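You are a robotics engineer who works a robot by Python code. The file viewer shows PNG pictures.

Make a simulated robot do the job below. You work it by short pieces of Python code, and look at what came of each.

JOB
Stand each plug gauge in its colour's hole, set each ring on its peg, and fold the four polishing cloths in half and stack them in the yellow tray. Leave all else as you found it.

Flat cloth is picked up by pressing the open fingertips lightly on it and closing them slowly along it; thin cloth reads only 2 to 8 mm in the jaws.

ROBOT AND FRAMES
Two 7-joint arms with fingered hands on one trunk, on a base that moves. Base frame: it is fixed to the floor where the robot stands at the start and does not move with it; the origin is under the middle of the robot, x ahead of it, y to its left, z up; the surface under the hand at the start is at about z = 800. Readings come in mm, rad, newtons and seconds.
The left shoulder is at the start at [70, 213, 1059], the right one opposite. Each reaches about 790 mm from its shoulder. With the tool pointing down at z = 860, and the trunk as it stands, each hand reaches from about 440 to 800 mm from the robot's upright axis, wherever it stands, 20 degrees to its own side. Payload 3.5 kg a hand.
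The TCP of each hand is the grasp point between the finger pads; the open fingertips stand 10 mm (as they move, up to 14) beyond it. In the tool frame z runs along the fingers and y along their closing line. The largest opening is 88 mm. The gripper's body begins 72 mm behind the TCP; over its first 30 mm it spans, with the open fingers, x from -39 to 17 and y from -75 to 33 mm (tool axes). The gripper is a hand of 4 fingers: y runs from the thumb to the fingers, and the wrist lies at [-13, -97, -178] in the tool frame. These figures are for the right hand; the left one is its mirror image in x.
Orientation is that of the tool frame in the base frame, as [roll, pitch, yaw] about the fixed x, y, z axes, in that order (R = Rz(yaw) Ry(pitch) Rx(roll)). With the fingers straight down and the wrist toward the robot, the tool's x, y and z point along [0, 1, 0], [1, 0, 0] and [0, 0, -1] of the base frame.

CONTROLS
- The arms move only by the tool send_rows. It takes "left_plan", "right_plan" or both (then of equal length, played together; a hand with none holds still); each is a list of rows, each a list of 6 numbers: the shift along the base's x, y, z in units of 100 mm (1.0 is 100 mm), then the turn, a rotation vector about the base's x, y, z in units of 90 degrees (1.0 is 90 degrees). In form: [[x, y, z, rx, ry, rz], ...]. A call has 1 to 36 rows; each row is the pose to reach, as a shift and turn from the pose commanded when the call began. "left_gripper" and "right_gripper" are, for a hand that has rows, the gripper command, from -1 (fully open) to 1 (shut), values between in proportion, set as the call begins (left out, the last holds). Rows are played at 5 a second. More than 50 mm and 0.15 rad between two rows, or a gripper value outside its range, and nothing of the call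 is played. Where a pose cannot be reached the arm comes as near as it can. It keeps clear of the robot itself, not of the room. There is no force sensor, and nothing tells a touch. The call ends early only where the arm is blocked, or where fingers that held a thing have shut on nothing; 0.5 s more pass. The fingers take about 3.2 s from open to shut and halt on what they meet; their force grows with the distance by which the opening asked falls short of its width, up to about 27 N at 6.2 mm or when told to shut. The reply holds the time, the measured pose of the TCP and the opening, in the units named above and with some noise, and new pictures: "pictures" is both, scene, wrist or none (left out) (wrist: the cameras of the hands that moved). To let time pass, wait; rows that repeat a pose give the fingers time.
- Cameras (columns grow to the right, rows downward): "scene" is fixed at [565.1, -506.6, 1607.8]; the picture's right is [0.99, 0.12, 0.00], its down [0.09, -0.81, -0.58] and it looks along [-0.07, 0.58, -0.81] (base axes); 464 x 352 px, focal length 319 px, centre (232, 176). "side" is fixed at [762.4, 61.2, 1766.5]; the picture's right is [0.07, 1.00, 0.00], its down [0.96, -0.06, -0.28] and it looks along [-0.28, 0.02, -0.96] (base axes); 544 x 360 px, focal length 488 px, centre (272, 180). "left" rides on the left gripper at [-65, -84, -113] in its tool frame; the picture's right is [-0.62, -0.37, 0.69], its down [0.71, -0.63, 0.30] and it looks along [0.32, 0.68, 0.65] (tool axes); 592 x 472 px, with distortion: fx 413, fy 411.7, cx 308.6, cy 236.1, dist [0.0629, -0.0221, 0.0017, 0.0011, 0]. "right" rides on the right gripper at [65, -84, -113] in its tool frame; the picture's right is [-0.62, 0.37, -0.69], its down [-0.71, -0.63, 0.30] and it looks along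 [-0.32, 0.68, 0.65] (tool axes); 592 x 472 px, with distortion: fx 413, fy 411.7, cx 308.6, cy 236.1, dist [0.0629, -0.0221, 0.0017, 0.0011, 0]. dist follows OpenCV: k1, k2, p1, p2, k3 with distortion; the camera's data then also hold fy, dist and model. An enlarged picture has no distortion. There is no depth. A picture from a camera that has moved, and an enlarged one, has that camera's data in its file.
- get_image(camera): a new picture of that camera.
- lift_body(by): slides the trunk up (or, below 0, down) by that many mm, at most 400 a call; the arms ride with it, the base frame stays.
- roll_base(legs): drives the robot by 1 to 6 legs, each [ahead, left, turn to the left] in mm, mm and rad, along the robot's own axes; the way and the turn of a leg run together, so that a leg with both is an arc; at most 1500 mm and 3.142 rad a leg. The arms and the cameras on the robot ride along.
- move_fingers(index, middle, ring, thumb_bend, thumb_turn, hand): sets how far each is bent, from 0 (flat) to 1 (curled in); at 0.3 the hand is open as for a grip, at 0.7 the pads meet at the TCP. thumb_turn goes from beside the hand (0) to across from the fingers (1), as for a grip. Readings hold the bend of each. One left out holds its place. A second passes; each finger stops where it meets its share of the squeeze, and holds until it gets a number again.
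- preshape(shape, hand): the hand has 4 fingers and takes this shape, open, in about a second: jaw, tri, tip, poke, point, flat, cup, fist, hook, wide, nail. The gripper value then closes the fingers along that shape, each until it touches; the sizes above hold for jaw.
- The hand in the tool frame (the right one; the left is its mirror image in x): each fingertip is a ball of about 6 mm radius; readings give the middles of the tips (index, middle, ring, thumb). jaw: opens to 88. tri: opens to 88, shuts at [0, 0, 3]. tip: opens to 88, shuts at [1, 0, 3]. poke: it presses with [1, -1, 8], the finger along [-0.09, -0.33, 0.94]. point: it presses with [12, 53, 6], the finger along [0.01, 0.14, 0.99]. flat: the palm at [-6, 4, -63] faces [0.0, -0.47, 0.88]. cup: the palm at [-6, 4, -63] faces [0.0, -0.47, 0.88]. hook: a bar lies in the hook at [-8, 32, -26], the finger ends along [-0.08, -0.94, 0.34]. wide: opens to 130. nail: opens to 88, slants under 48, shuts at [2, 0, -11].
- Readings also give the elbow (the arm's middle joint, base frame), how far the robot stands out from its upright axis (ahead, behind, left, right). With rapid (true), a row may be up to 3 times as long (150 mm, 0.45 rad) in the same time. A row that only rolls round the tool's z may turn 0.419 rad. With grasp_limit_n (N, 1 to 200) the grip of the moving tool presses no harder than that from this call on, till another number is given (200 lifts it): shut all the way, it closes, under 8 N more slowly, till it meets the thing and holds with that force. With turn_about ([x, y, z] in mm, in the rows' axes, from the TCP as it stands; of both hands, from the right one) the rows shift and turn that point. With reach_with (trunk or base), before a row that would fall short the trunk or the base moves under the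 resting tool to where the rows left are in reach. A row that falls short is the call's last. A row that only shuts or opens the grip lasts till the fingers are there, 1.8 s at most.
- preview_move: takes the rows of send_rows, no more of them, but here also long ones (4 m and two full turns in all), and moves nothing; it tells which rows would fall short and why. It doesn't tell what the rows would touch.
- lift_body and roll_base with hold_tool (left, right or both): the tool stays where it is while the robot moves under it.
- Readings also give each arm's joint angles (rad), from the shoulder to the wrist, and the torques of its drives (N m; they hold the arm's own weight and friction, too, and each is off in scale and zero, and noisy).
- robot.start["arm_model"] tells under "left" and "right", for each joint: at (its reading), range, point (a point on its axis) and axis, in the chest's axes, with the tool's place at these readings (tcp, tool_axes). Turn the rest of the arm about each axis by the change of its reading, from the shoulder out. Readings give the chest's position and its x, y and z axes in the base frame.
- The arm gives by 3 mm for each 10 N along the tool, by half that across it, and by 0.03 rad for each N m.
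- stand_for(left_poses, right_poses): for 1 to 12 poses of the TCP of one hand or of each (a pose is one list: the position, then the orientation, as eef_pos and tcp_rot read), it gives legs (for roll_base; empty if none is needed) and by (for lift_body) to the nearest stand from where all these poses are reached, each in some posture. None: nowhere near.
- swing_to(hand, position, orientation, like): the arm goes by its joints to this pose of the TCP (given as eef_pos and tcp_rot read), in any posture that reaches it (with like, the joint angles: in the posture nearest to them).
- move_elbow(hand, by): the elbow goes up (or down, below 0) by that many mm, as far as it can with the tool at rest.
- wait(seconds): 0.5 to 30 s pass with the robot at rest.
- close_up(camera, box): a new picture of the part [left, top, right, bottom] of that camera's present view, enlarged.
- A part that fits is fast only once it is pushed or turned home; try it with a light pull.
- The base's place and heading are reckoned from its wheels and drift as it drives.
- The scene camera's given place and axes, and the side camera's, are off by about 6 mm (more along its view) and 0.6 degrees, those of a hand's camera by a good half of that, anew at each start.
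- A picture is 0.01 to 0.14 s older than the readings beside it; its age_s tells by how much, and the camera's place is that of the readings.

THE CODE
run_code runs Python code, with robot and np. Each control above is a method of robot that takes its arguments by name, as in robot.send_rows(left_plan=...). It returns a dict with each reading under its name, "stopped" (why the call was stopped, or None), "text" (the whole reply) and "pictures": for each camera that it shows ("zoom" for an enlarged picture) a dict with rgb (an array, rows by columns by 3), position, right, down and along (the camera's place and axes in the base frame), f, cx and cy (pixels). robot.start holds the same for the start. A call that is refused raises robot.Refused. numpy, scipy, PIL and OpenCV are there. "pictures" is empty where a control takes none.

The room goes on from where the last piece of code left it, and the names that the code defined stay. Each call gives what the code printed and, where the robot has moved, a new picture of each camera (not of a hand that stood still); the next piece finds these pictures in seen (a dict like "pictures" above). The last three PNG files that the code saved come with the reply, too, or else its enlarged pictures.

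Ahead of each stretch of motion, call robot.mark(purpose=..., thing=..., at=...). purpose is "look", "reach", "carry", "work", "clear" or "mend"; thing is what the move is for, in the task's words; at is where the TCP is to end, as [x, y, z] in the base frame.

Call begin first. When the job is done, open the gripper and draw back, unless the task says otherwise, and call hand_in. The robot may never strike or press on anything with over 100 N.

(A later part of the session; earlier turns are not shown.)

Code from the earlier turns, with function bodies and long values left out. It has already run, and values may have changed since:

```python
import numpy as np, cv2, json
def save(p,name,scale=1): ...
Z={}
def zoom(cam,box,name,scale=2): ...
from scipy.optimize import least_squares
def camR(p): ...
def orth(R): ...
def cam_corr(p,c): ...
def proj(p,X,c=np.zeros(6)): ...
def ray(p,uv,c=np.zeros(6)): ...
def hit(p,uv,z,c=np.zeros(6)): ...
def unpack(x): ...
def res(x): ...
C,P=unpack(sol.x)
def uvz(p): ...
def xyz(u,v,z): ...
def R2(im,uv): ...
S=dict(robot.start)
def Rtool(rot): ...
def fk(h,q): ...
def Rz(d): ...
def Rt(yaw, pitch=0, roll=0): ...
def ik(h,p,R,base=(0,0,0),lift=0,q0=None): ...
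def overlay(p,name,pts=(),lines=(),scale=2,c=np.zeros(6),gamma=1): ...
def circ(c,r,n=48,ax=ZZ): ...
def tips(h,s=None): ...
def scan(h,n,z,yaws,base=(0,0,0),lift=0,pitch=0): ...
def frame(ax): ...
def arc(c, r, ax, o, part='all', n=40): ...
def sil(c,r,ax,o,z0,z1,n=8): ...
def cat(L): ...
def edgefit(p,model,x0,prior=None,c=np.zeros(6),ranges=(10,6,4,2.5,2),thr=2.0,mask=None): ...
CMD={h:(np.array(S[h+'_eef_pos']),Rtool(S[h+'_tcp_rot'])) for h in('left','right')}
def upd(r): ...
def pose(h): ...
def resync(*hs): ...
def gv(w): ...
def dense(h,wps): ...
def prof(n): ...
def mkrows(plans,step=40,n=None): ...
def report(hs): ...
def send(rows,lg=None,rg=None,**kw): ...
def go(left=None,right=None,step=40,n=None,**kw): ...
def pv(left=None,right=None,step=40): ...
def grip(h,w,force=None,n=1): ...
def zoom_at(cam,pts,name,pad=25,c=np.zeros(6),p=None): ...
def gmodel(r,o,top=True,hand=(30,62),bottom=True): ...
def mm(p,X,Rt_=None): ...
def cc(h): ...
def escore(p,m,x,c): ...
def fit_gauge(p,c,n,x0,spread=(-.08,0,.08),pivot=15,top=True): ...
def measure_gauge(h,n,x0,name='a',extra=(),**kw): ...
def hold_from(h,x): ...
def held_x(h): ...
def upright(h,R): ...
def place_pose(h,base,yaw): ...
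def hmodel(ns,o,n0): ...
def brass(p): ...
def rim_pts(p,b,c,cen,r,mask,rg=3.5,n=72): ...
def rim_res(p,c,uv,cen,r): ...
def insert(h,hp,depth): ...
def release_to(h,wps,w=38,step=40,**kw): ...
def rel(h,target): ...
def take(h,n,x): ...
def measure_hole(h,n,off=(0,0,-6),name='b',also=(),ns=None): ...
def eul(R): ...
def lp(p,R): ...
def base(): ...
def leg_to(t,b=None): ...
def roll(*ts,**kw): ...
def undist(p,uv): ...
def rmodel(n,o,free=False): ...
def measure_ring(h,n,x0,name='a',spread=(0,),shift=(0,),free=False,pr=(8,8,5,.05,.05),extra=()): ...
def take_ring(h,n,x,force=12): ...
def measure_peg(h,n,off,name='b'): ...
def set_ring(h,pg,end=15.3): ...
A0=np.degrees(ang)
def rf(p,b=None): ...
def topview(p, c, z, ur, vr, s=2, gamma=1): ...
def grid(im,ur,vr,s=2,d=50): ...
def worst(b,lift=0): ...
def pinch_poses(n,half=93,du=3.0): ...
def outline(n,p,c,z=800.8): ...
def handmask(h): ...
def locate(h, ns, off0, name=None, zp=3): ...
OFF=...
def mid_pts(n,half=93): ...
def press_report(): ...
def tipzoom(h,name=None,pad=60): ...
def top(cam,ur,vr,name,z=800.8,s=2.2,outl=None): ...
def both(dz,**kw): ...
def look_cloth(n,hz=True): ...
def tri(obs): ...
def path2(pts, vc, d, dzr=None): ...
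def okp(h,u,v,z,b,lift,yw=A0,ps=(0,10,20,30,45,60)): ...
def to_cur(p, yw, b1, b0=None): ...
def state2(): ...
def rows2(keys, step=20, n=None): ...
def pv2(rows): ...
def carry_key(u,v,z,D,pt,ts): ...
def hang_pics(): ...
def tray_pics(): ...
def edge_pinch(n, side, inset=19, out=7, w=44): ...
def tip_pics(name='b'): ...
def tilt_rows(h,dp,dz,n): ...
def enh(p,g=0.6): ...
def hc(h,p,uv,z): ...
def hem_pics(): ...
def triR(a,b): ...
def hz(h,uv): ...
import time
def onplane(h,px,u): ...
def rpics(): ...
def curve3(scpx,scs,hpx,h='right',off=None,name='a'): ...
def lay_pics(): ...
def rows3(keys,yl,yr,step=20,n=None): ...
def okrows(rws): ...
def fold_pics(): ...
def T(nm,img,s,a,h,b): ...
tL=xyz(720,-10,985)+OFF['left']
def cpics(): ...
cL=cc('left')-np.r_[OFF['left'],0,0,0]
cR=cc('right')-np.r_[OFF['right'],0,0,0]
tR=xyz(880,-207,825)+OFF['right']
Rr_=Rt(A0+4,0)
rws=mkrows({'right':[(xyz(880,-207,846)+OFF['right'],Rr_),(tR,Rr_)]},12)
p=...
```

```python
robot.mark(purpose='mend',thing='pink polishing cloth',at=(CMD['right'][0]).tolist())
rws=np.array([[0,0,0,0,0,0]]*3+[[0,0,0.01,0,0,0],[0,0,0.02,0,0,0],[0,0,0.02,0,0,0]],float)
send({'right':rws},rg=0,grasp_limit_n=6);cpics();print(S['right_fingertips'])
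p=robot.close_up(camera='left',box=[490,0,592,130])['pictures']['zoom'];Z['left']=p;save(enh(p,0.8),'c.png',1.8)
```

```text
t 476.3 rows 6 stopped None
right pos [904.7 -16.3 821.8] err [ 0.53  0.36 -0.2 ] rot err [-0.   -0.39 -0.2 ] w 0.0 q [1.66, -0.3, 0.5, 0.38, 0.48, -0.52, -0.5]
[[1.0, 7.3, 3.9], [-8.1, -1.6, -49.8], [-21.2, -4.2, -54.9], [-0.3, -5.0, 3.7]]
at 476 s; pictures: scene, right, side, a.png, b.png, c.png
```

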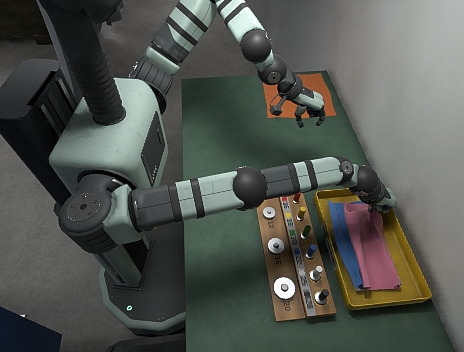

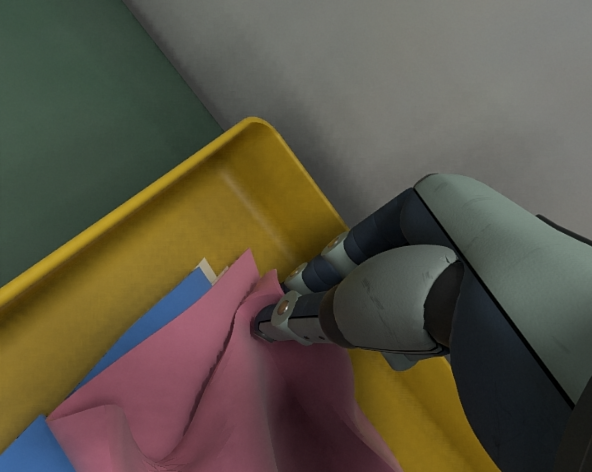

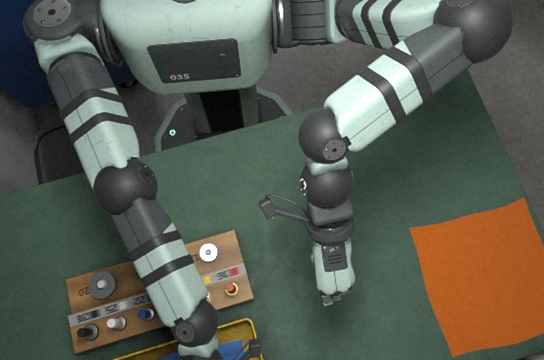

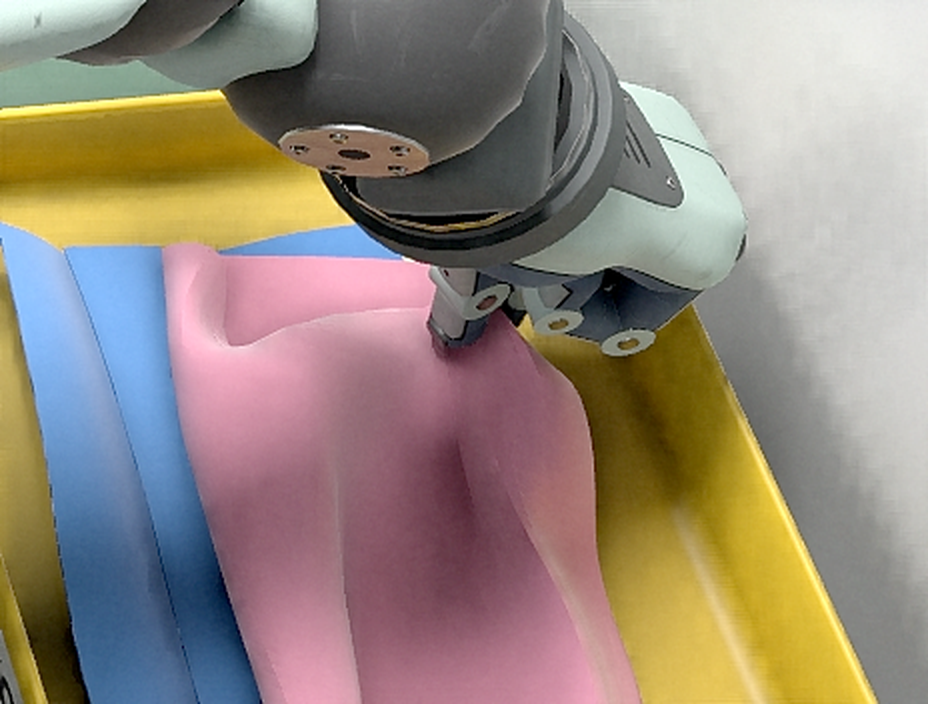

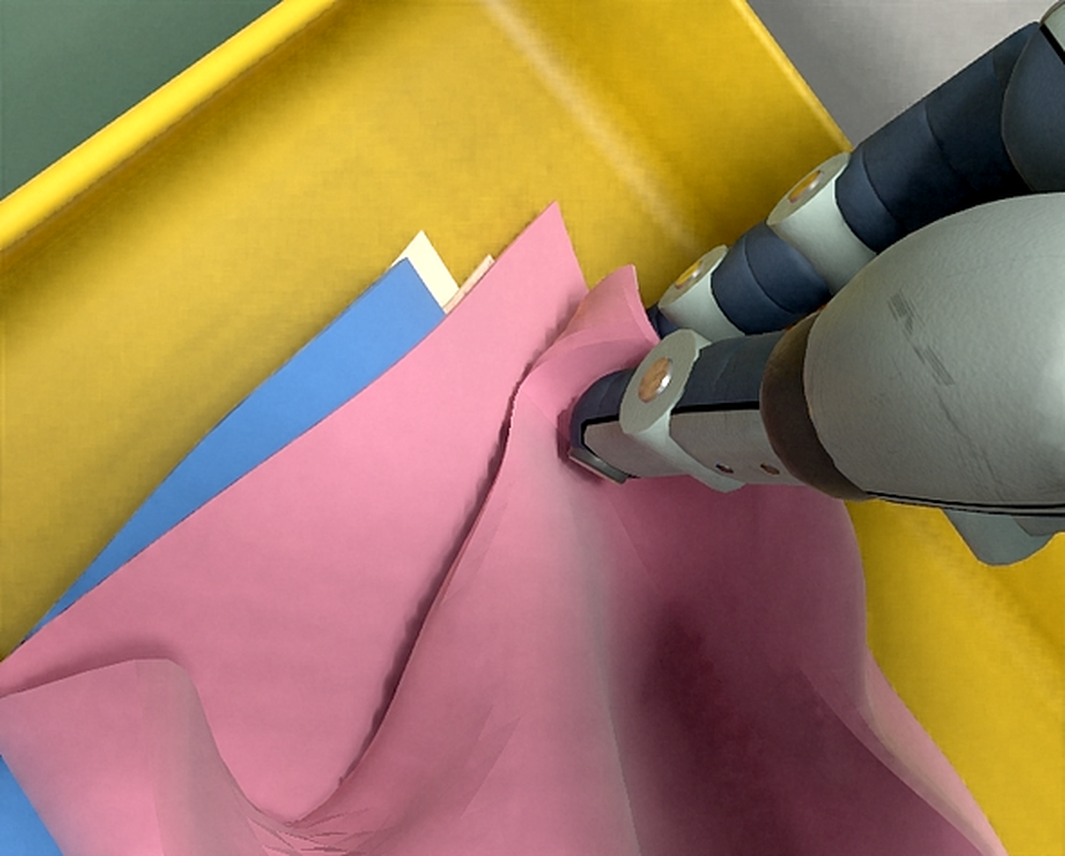

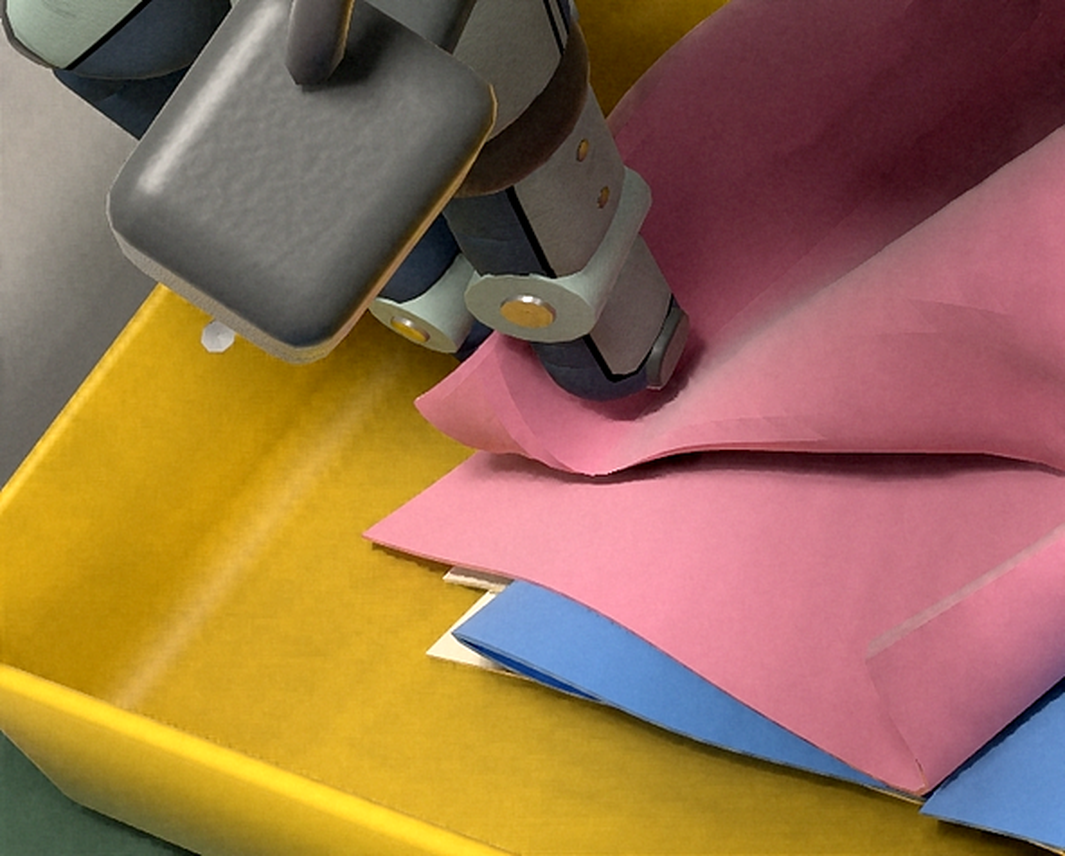

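```python
tR=xyz(842,-208,890)+OFF['right']
rws=mkrows({'right':[(xyz(877,-207,842)+OFF['right'],Rt(A0+6,1)),(xyz(864,-207,867)+OFF['right'],Rt(A0+10,3)),(tR,Rt(A0+14,6))]},14)
def lpic():
    p=robot.close_up(camera='left',box=[470,0,592,130])['pictures']['zoom'];Z['left']=p;save(enh(p,0.8),'c.png',1.6)
if okrows(rws):
    robot.mark(purpose='mend',thing='pink polishing cloth',at=tR.tolist())
    send(rws);cpics();lpic();print(S['right_fingertips'])
```

```text
in reach
t 479.0 rows 8 stopped None
right pos [867.3 -26.5 884.6] err [-0.05 -0.39 -0.4 ] rot err [ 0.05 -0.1  -0.28] w 0.0 q [2.03, -0.0, 0.69, 1.12, 0.38, -0.19, -0.57]
[[1.4, 6.1, 4.5], [-7.6, -0.6, -49.6], [-21.2, -4.2, -54.9], [-0.3, -5.0, 3.7]]
at 479 s; pictures: scene, right, side, a.png, b.png, c.png
```

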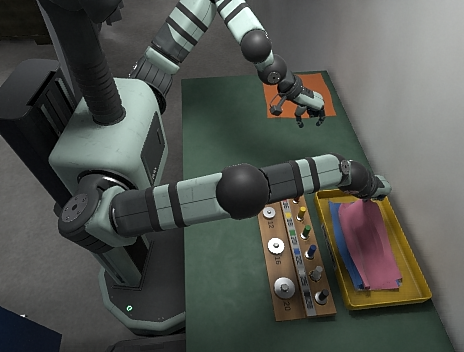

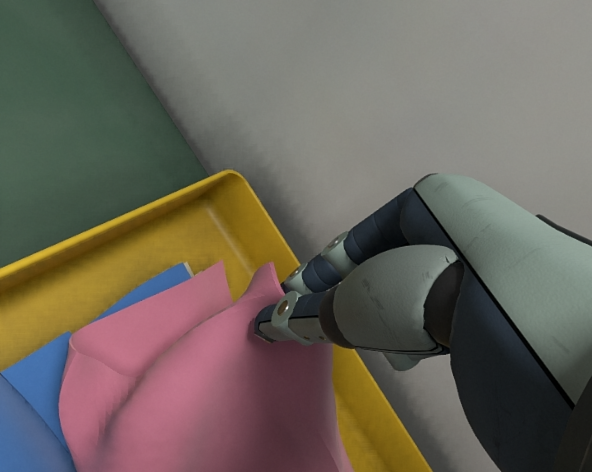

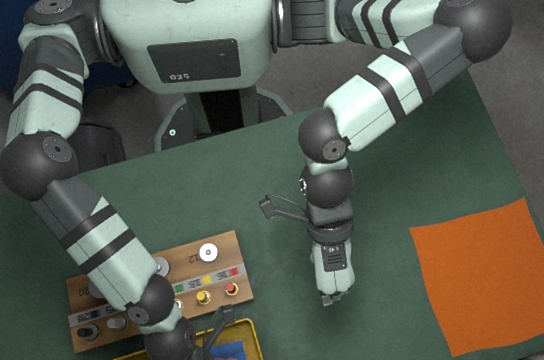

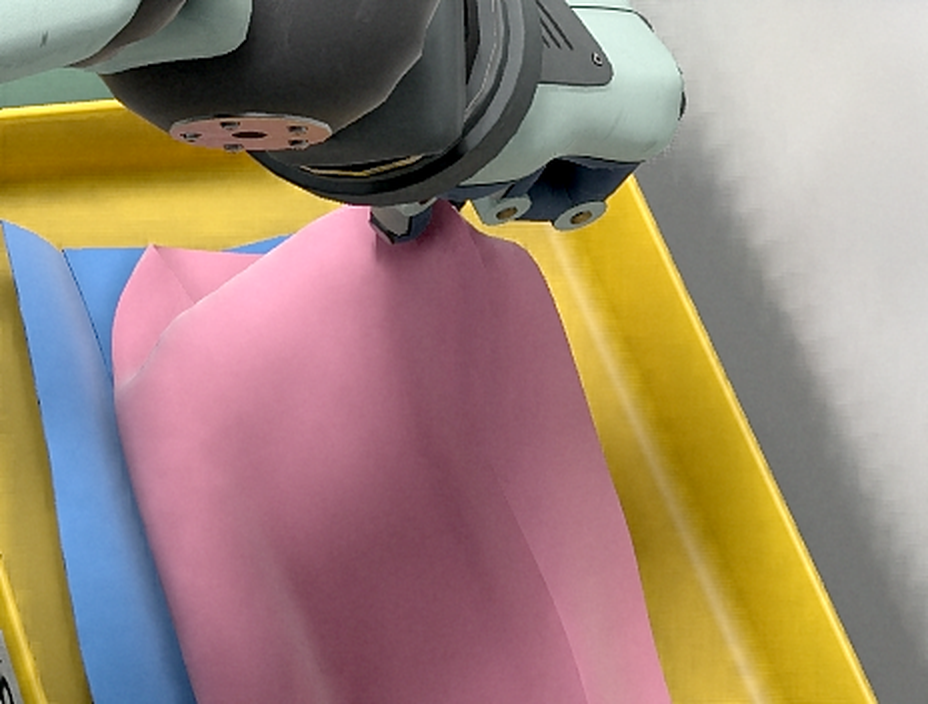

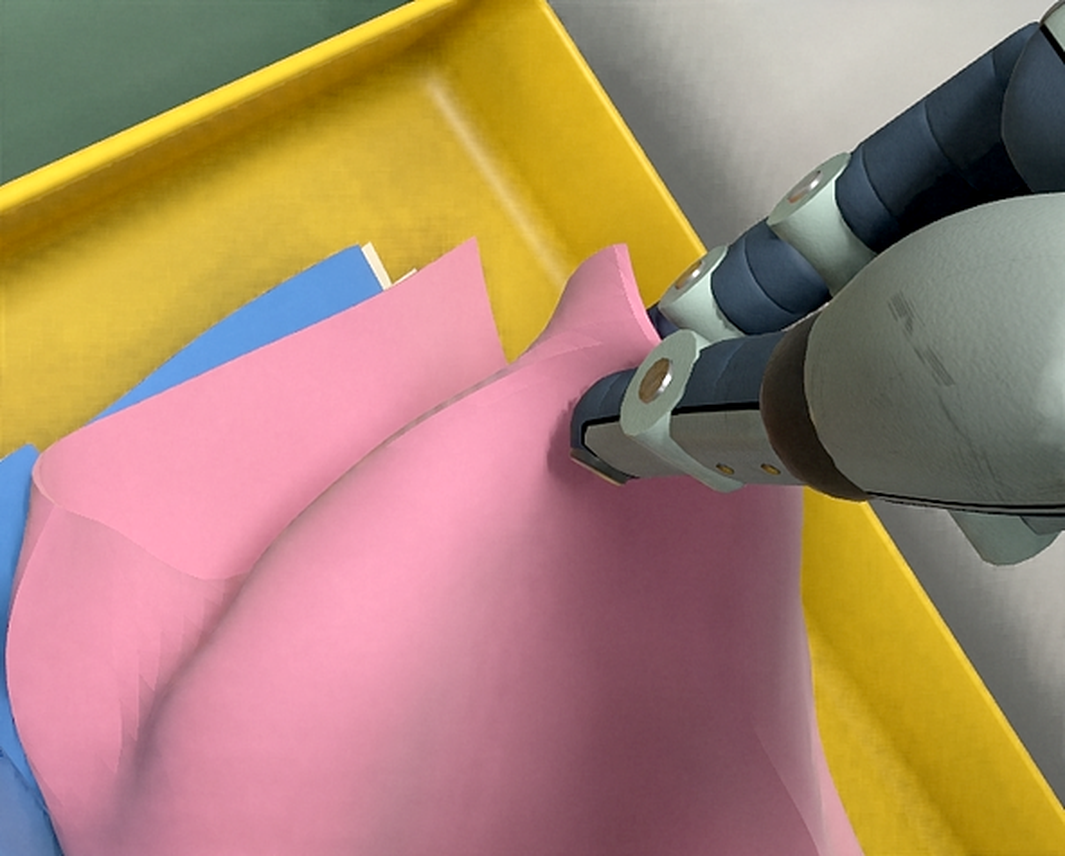

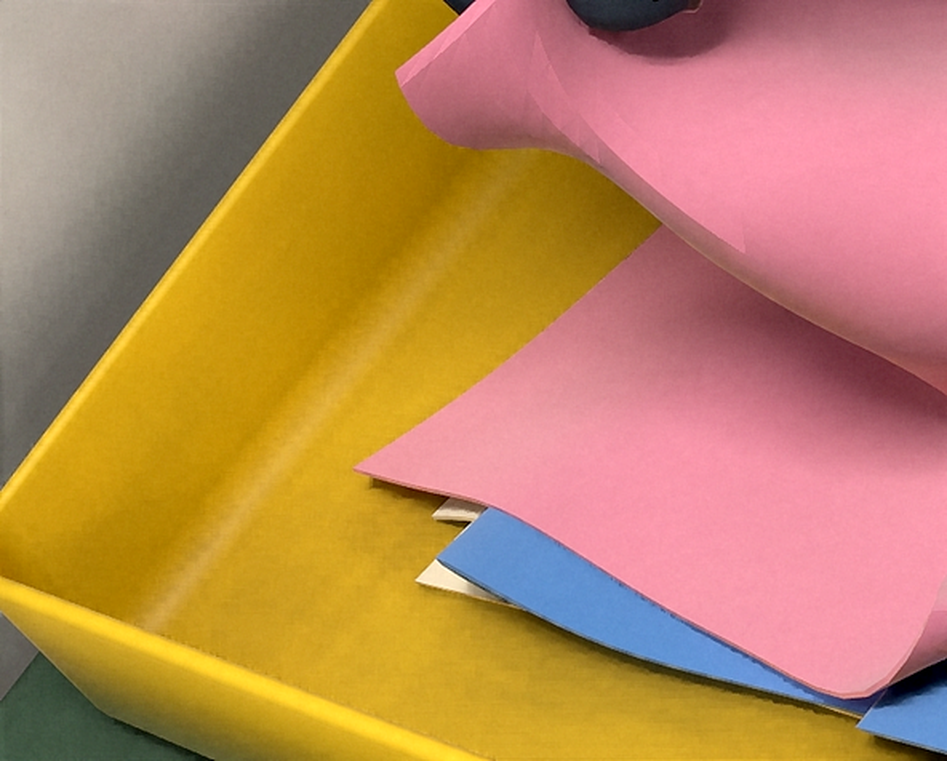

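```python
tR=xyz(880,-203,848)+OFF['right']
rws=mkrows({'right':[(xyz(866,-205,870)+OFF['right'],Rt(A0+9,3)),(tR,Rt(A0+5,1))]},14)
if okrows(rws):
    robot.mark(purpose='mend',thing='pink polishing cloth',at=tR.tolist())
    send(rws)
    send({'right':np.zeros((3,6))},rg=24);resync('right')
    time.sleep(1.0);cpics();lpic();print(S['right_fingertips'])
```

```text
in reach
t 481.5 rows 7 stopped None
right pos [904.1 -13.6 844.1] err [ 0.83 -0.84  1.1 ] rot err [ 0.18 -0.37  0.01] w 0.0 q [1.75, -0.26, 0.55, 0.5, 0.47, -0.47, -0.5]
t 482.9 rows 3 stopped None
right pos [903.8 -13.2 843.4] err [ 0.53 -0.44  0.4 ] rot err [ 0.18 -0.37  0.01] w 26.3 q [1.75, -0.26, 0.55, 0.5, 0.47, -0.47, -0.5]
[[-0.3, 18.7, 3.4], [-7.1, -3.5, -40.5], [-21.1, -6.2, -47.1], [-0.4, -18.6, 2.3]]
at 483 s; pictures: scene, right, side, a.png, b.png, c.png
```

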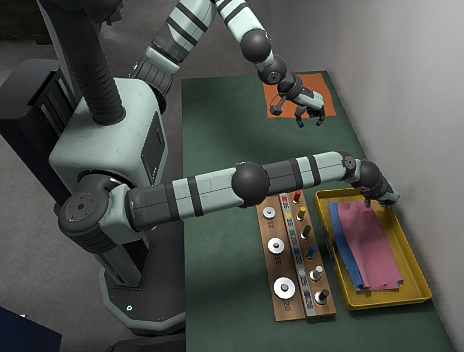

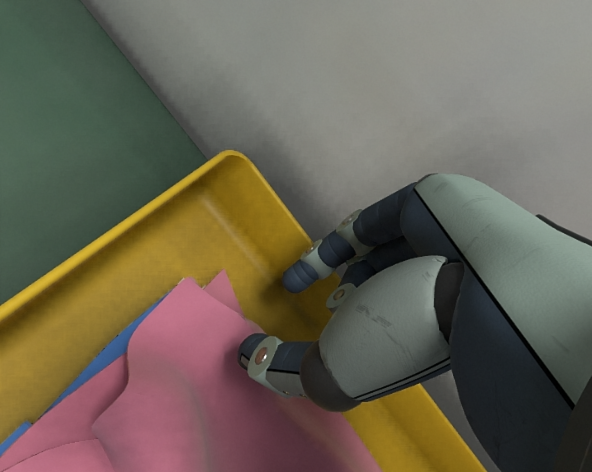

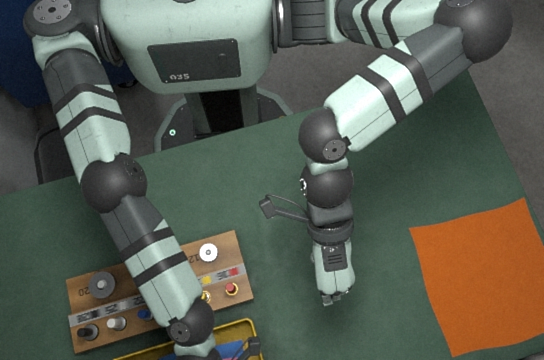

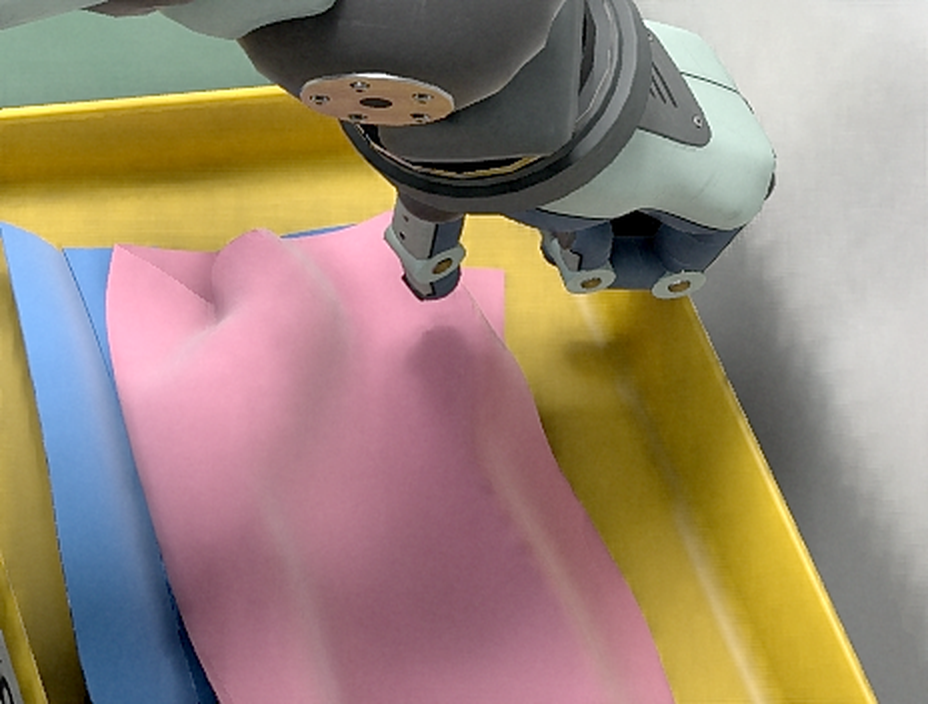

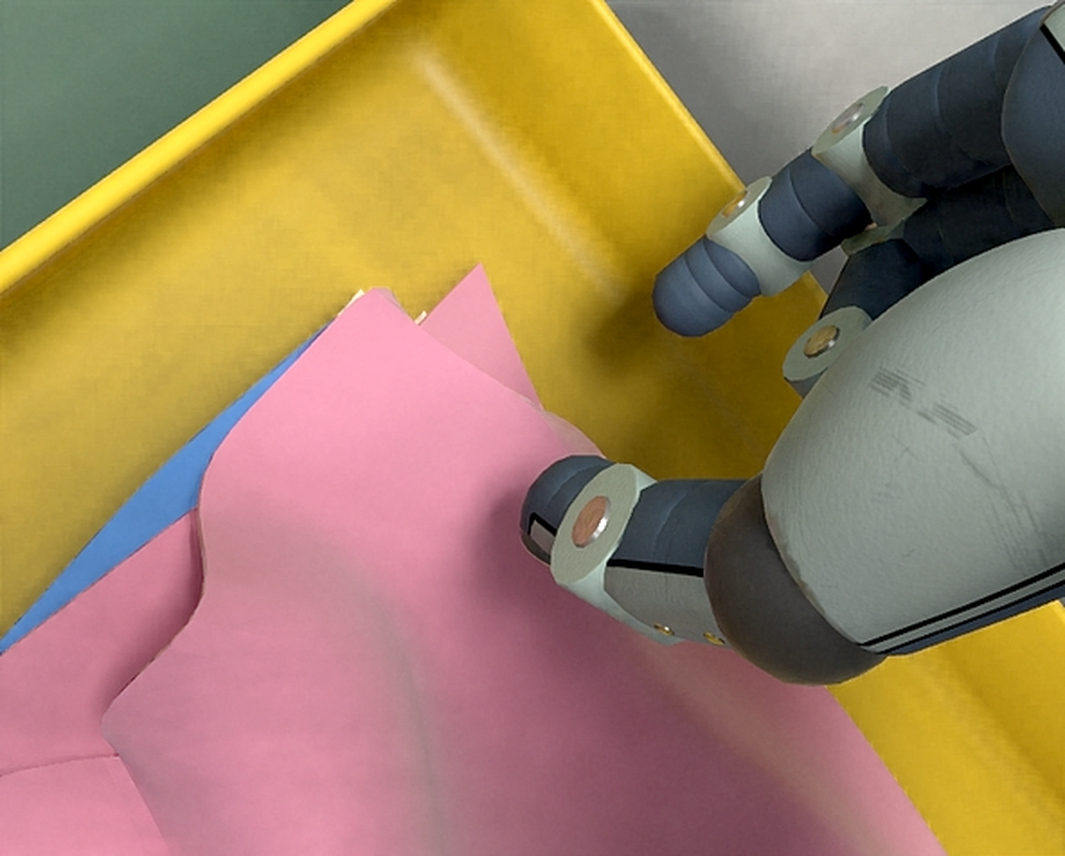

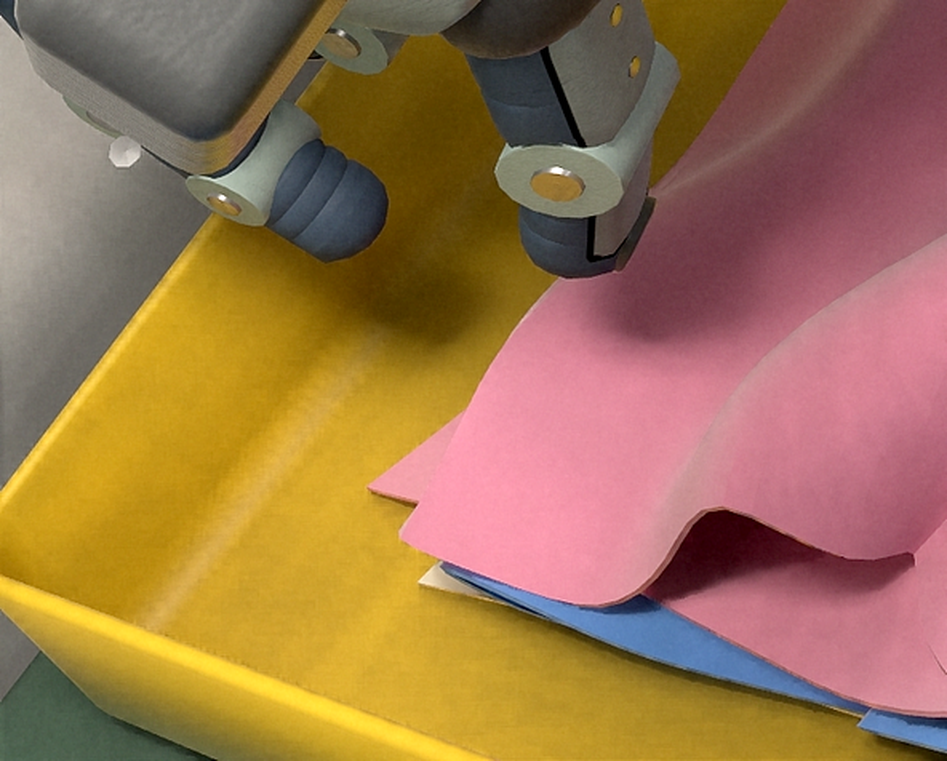

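```python
time.sleep(2.0)
cpics();lpic()
for nm,px in [('lower corner',(482,264)),('top corner',(372,290))]:
    print(nm,[hc('right',Z['right'],np.array(px)/1.8,z).round(0).tolist() for z in (810,818,828)])
p=zoom_at('scene',[xyz(u,v,z) for u in(745,915) for v in(-160,-440) for z in(810,845)],'a',2,c=C['scene']);save(enh(p),'a.png',2.4)
top('scene',(715,945),(-475,-135),'c',z=820,s=3)
```

```text
lower corner [[900.0, -184.0, 810.0], [894.0, -182.0, 818.0], [887.0, -179.0, 828.0]]
top corner [[883.0, -174.0, 810.0], [878.0, -173.0, 818.0], [871.0, -171.0, 828.0]]
at 483 s; pictures: b.png, a.png, c.png
```

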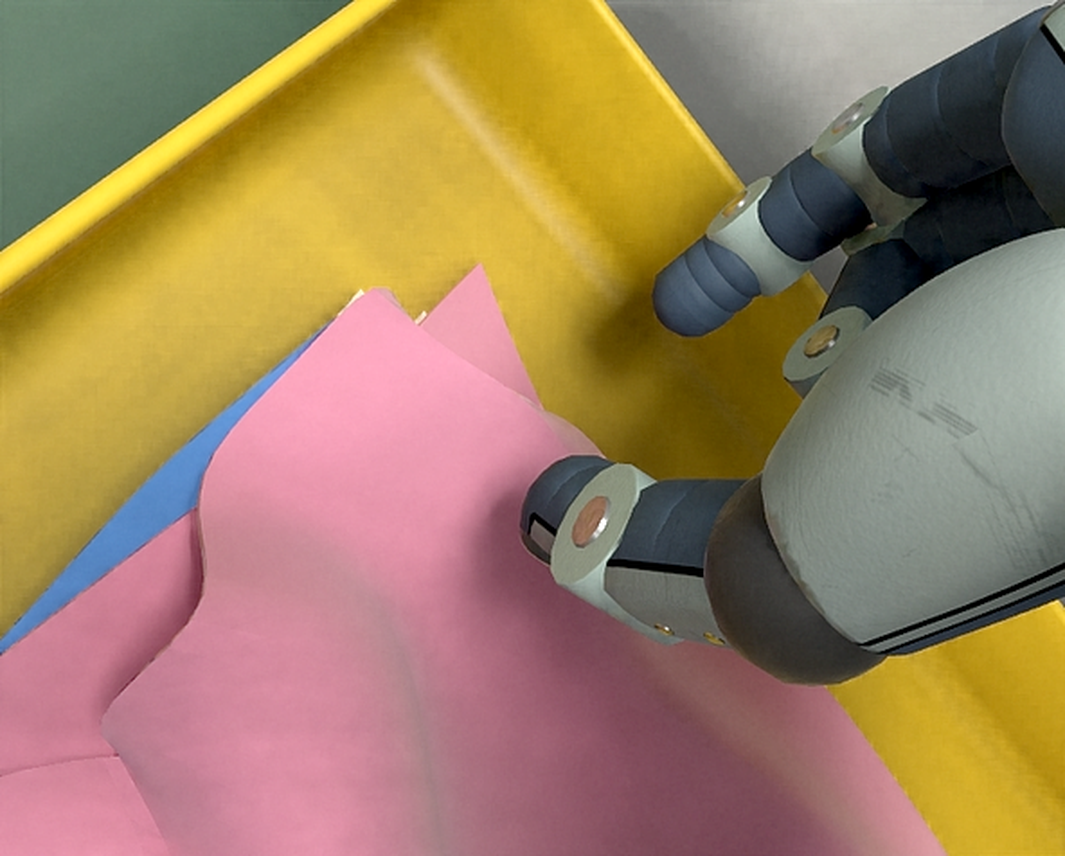

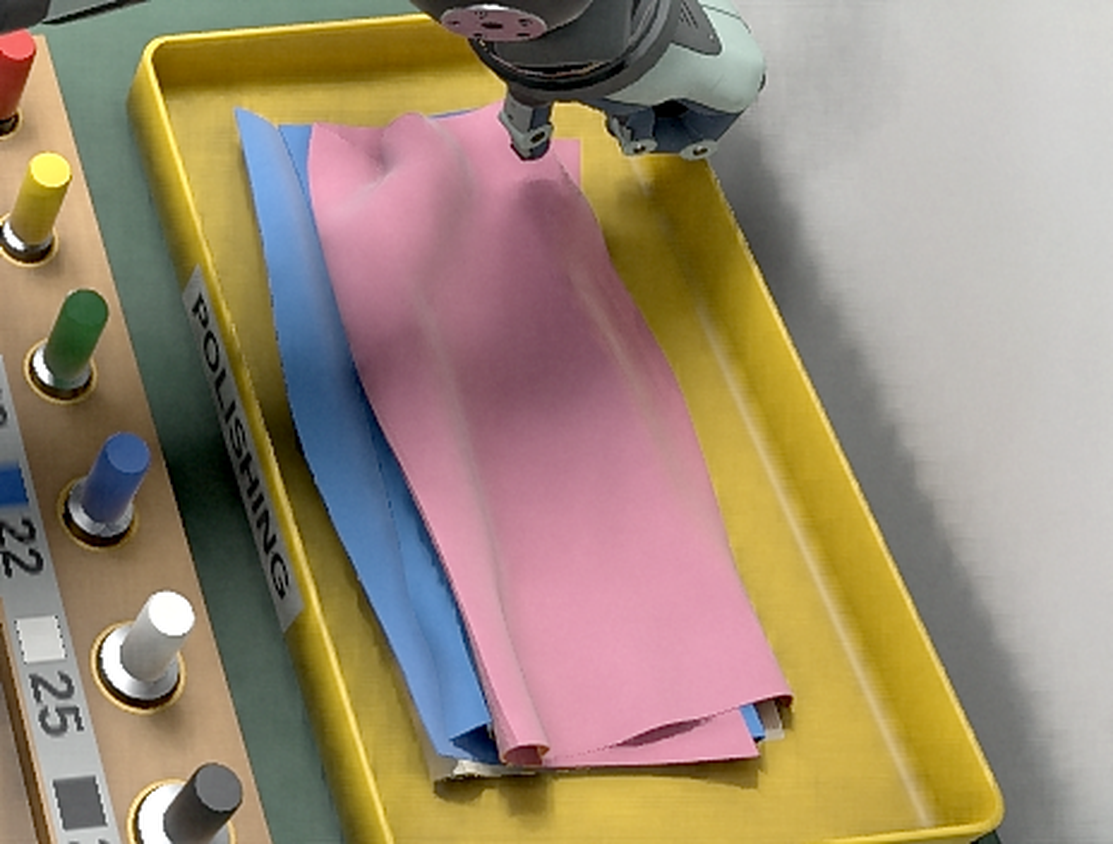

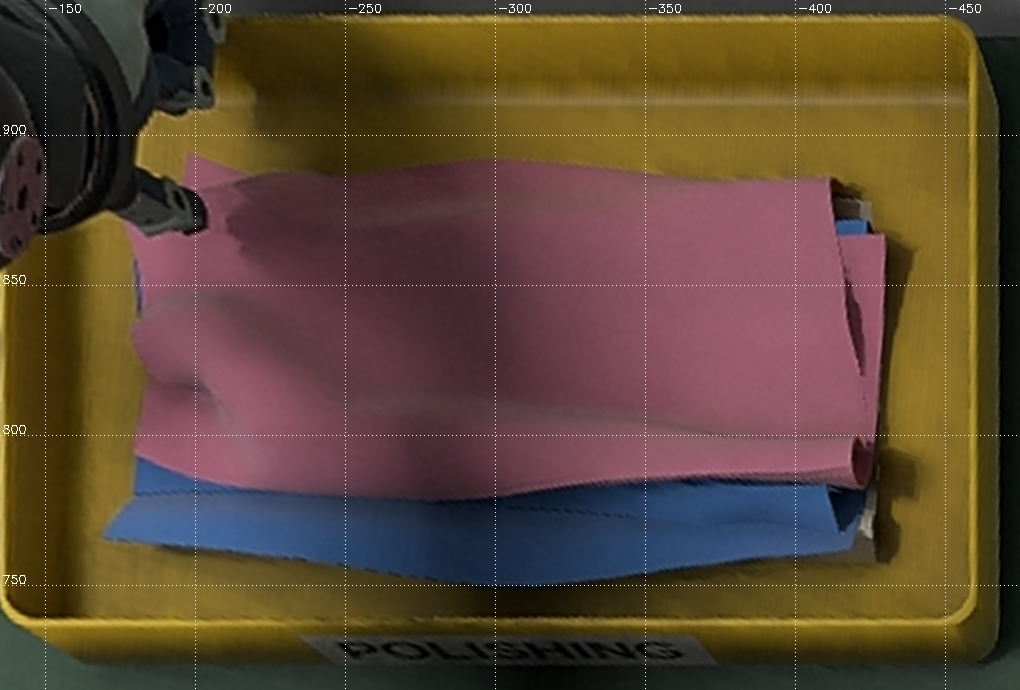

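```python
cL=cc('left')-np.r_[OFF['left'],0,0,0];cR=cc('right')-np.r_[OFF['right'],0,0,0]
th=tips('right')[3]-OFF['right'];print('thumb',uvz(th),proj(Z['a'],np.array([th]),C['scene'])*2.4,proj(Z['left'],np.array([th]),cL)*1.6)
ix=tips('right')[0]-OFF['right'];print('index',uvz(ix),proj(Z['a'],np.array([ix]),C['scene'])*2.4,proj(Z['left'],np.array([ix]),cL)*1.6)
# bring the left camera into the right hand's frame by the two fingertips it sees
def f(x):
    c=cL+np.r_[x,0,0,0];return np.r_[(proj(Z['left'],np.array([ix,th]),c)*1.6-np.array([[340,213],[570,232]])).ravel()/6.,x/8.]
x=least_squares(f,np.zeros(3)).x;cL2=cL+np.r_[x,0,0,0];print(uvz(x))
for nm,a,b,s in [('lower corner',(368,489),(482,264),(580,141)),('top corner',(400,539),(372,290),None),('far foot',(600,606),(215,455),(460,115)),('crest',(715,510),(203,590),(412,113)),('near foot',(912,556),(105,720),(382,135))]:
    X,e=tri([(Z['left'],np.array(a)/1.6,cL2),(Z['right'],np.array(b)/1.8,cR)]);print(nm,uvz(X).round(1),e,end=' | ')
    if s: X,e=tri([(Z['a'],np.array(s)/2.4,C['scene']),(Z['right'],np.array(b)/1.8,cR)]);print(uvz(X).round(1),e)
    else: print()
```

```text
thumb [ 861.98 -205.56  845.64] [[529.94 131.17]] [[595.48 243.2 ]]
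index [ 899.15 -202.2   845.46] [[622.25 115.24]] [[350.99 237.7 ]]
[-5.47  2.35  0.61]
lower corner [ 900.3 -184.4  809.5] [0.5, 0.5] | [ 906.6 -186.4  800.1] [0.8, 0.8]
top corner [ 873.1 -172.   825. ] [0.3, 0.3] | 
far foot [ 848.6 -174.7  814.2] [0.6, 0.6] | [ 854.2 -175.8  809.3] [3.1, 3.1]
crest [ 831.5 -181.9  828.9] [1.4, 1.4] | [ 832.4 -181.4  824.6] [1.0, 1.0]
near foot [ 821.1 -189.7  809.5] [2.8, 2.8] | [ 820.5 -185.3  816.4] [0.1, 0.1]
at 483 s; pictures: none, as the robot has not moved
```

```python
def tip_path(h,k,pts,R,step=12,n=None):
    t=np.array(S[h+'_fingertips'][k]);Rs=R if isinstance(R,list) else [R]*len(pts)
    return mkrows({h:[(xyz(*p)+OFF[h]-R_@t,R_) for p,R_ in zip(pts,Rs)]},step,n)
Rr_=Rt(A0+2,22)
rws=tip_path('right',3,[(835,-196,850),(812,-190,842),(812,-190,828),(830,-195,826),(848,-201,826),(860,-205,831),(866,-207,846)],[Rt(A0+3,12)]+[Rr_]*6,step=13)
if okrows(rws):
    robot.mark(purpose='mend',thing='pink polishing cloth',at=xyz(882,-207,855).tolist())
    send(rws);time.sleep(1.0);cpics();lpic()
    p=zoom_at('scene',[xyz(u,v,z) for u in(745,915) for v in(-160,-440) for z in(810,845)],'a',2,c=C['scene']);save(enh(p),'a.png',2.4)
```

```text
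in reach
t 487.6 rows 18 stopped None
right pos [906.  -15.  849.3] err [-0.25  0.19 -0.8 ] rot err [0.06 0.22 0.03] w 26.3 q [1.89, -0.06, 0.67, 1.1, 0.36, 0.26, -0.42]
at 488 s; pictures: scene, right, side, b.png, c.png, a.png
```

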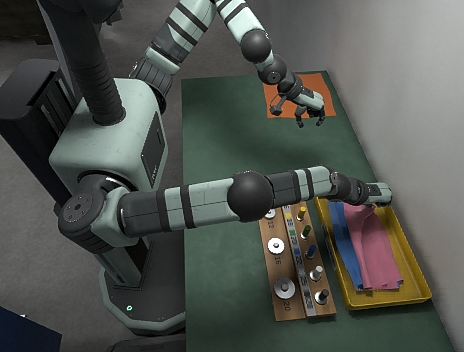

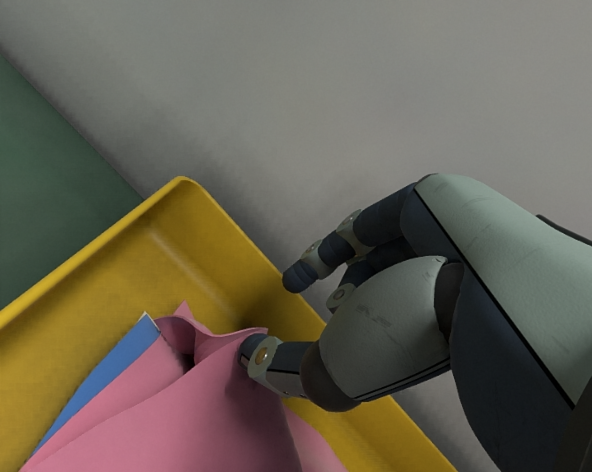

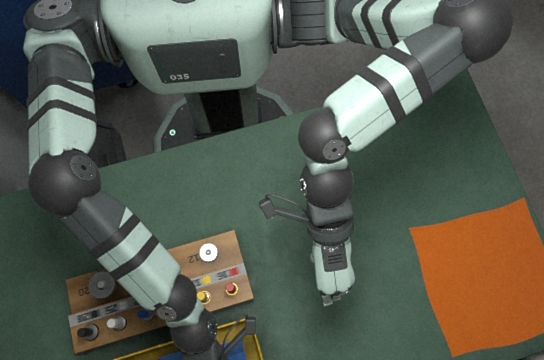

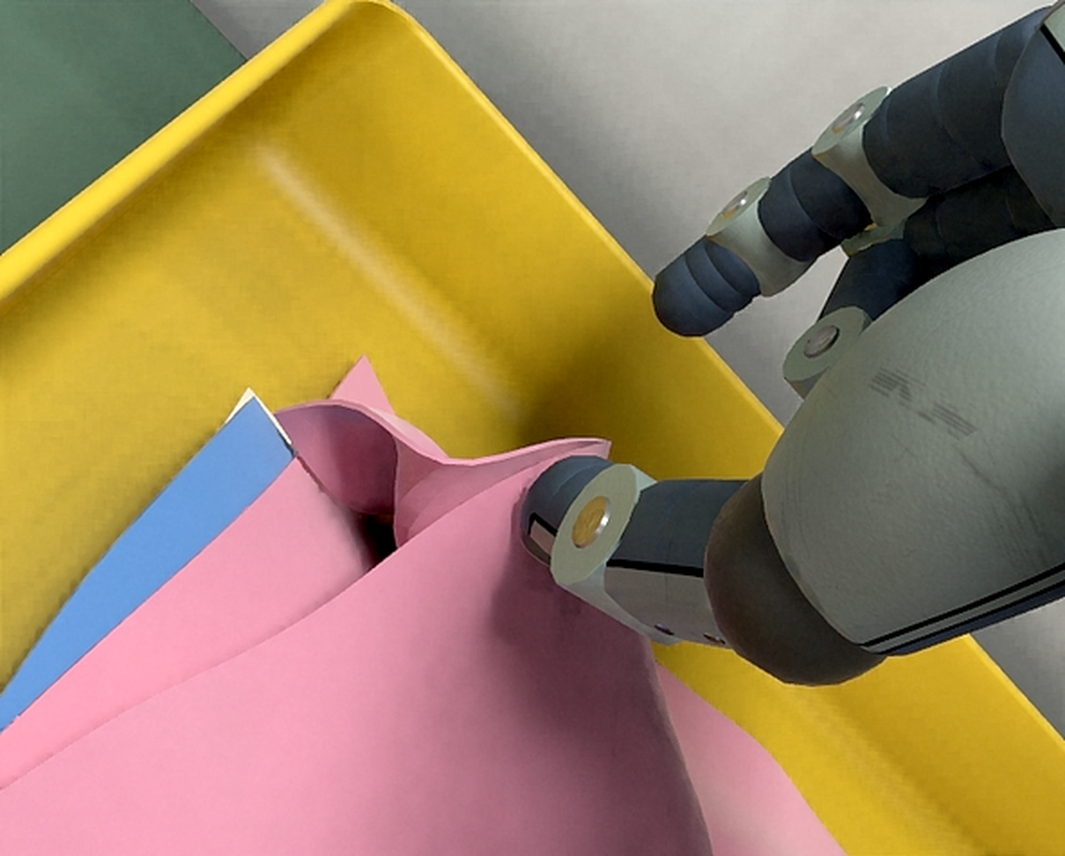

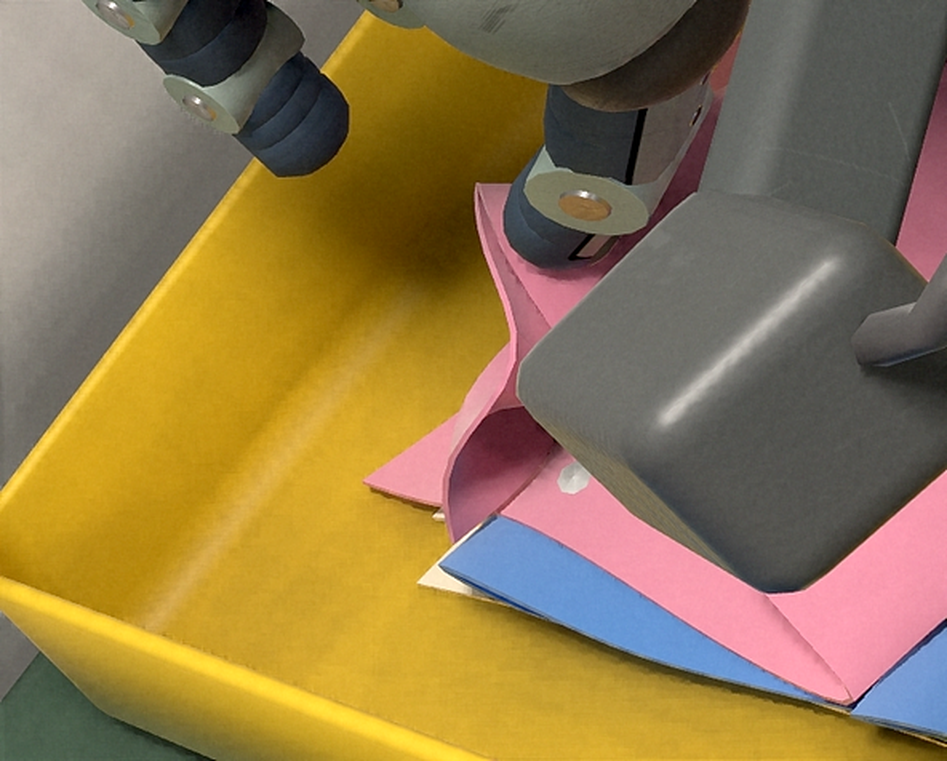

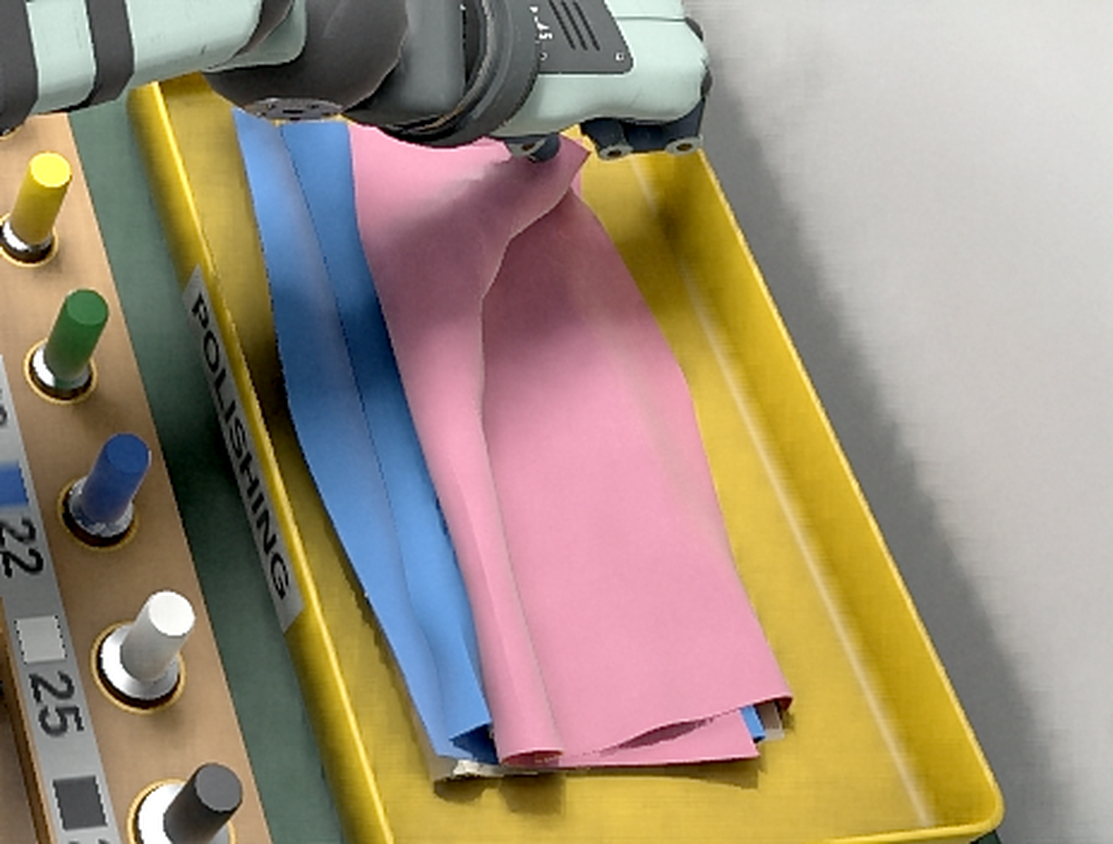

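```python
cL=cc('left')-np.r_[OFF['left'],0,0,0];cR=cc('right')-np.r_[OFF['right'],0,0,0]
th=tips('right')[3]-OFF['right'];ix=tips('right')[0]-OFF['right'];print(uvz(th),uvz(ix),proj(Z['left'],np.array([ix,th]),cL+np.r_[x,0,0,0])*1.6)
cL2=cL+np.r_[x,0,0,0]
for nm,a,b,s in [('lower corner',(364,483),(364,356),None),('crest tip',(477,185),(610,441),(588,152)),('arch',(445,470),(330,401),None),('top corner',(452,540),(275,412),None),('kink',(515,345),(470,462),None)]:
    X,e=tri([(Z['left'],np.array(a)/1.6,cL2),(Z['right'],np.array(b)/1.8,cR)]);print(nm,uvz(X).round(1),e,end=' | ')
    if s: X,e=tri([(Z['a'],np.array(s)/2.4,C['scene']),(Z['right'],np.array(b)/1.8,cR)]);print(uvz(X).round(1),e)
    else: print()
for px in [(560,200),(510,240),(483,300),(484,420),(500,550),(560,750)]:
    print(px,[uvz(hit(Z['a'],np.array(px)/2.4,z,C['scene'])).round(0).tolist() for z in (828,838)])
p=zoom_at('scene',[xyz(u,v,z) for u in(790,915) for v in(-170,-290) for z in(815,855)],'c',2,c=C['scene']);save(enh(p),'c.png',2.0)
```

```text
[ 865.77 -206.75  845.25] [ 900.78 -205.43  858.09] [[296.22 137.34]
 [556.72 216.54]]
lower corner [ 896.  -183.1  813.8] [0.6, 0.6] | 
crest tip [ 887.5 -211.9  839.4] [1.3, 1.3] | [ 886.4 -211.2  838.3] [1.7, 1.7]
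arch [ 855.2 -173.8  842. ] [1.3, 1.3] | 
top corner [ 864.9 -173.9  824.9] [0.3, 0.3] | 
kink [ 852.4 -187.   850. ] [0.3, 0.3] | 
(560, 200) [[872.0, -226.0, 828.0], [867.0, -231.0, 838.0]]
(510, 240) [[848.0, -241.0, 828.0], [843.0, -246.0, 838.0]]
(483, 300) [[829.0, -264.0, 828.0], [824.0, -268.0, 838.0]]
(484, 420) [[814.0, -309.0, 828.0], [809.0, -313.0, 838.0]]
(500, 550) [[803.0, -356.0, 828.0], [798.0, -360.0, 838.0]]
(560, 750) [[799.0, -423.0, 828.0], [794.0, -426.0, 838.0]]
at 488 s; pictures: c.png
```

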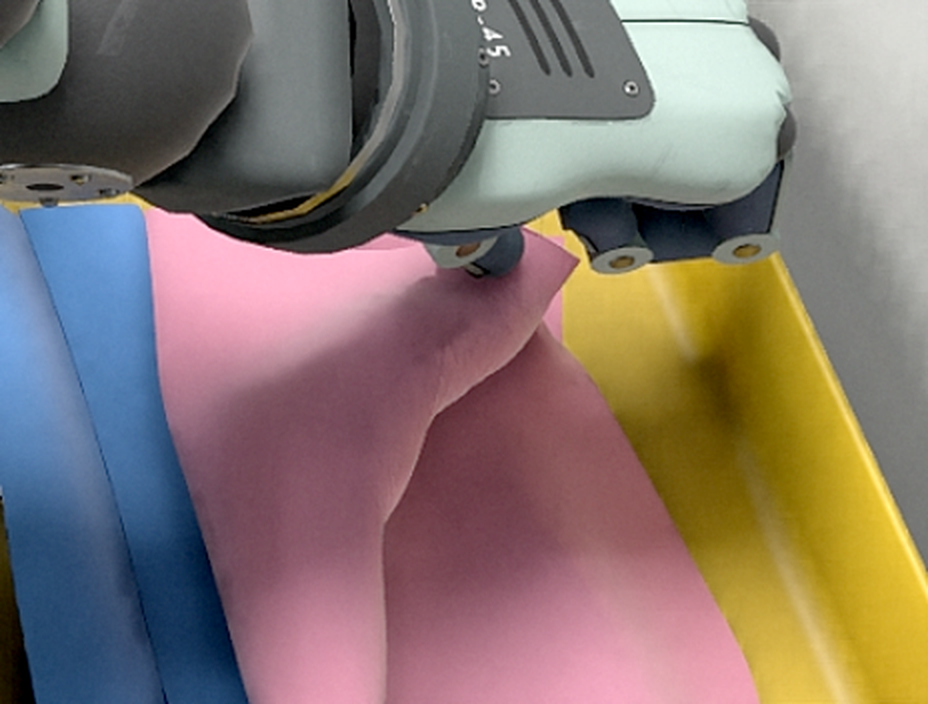

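```python
Rr_=Rt(A0+2,4)
tR=xyz(882,-215,838)+OFF['right']
rws=mkrows({'right':[(xyz(885,-212,848)+OFF['right'],Rt(A0+2,10)),(tR,Rr_)]},16)
if okrows(rws):
    robot.mark(purpose='mend',thing='pink polishing cloth',at=tR.tolist())
    send(rws);cpics();lpic();print([uvz(t-OFF['right']) for t in tips('right')])
```

```text
in reach
t 490.3 rows 9 stopped None
right pos [907.3 -23.8 833. ] err [-0.6   0.22  0.  ] rot err [-0.03  0.12 -0.2 ] w 26.3 q [1.77, -0.21, 0.61, 0.62, 0.5, -0.32, -0.49]
[array([ 900.35, -214.36,  835.87]), array([ 875.46, -221.95,  878.17]), array([ 872.76, -236.04,  884.57]), array([ 863.08, -215.63,  834.45])]
at 490 s; pictures: scene, right, side, a.png, b.png, c.png
```

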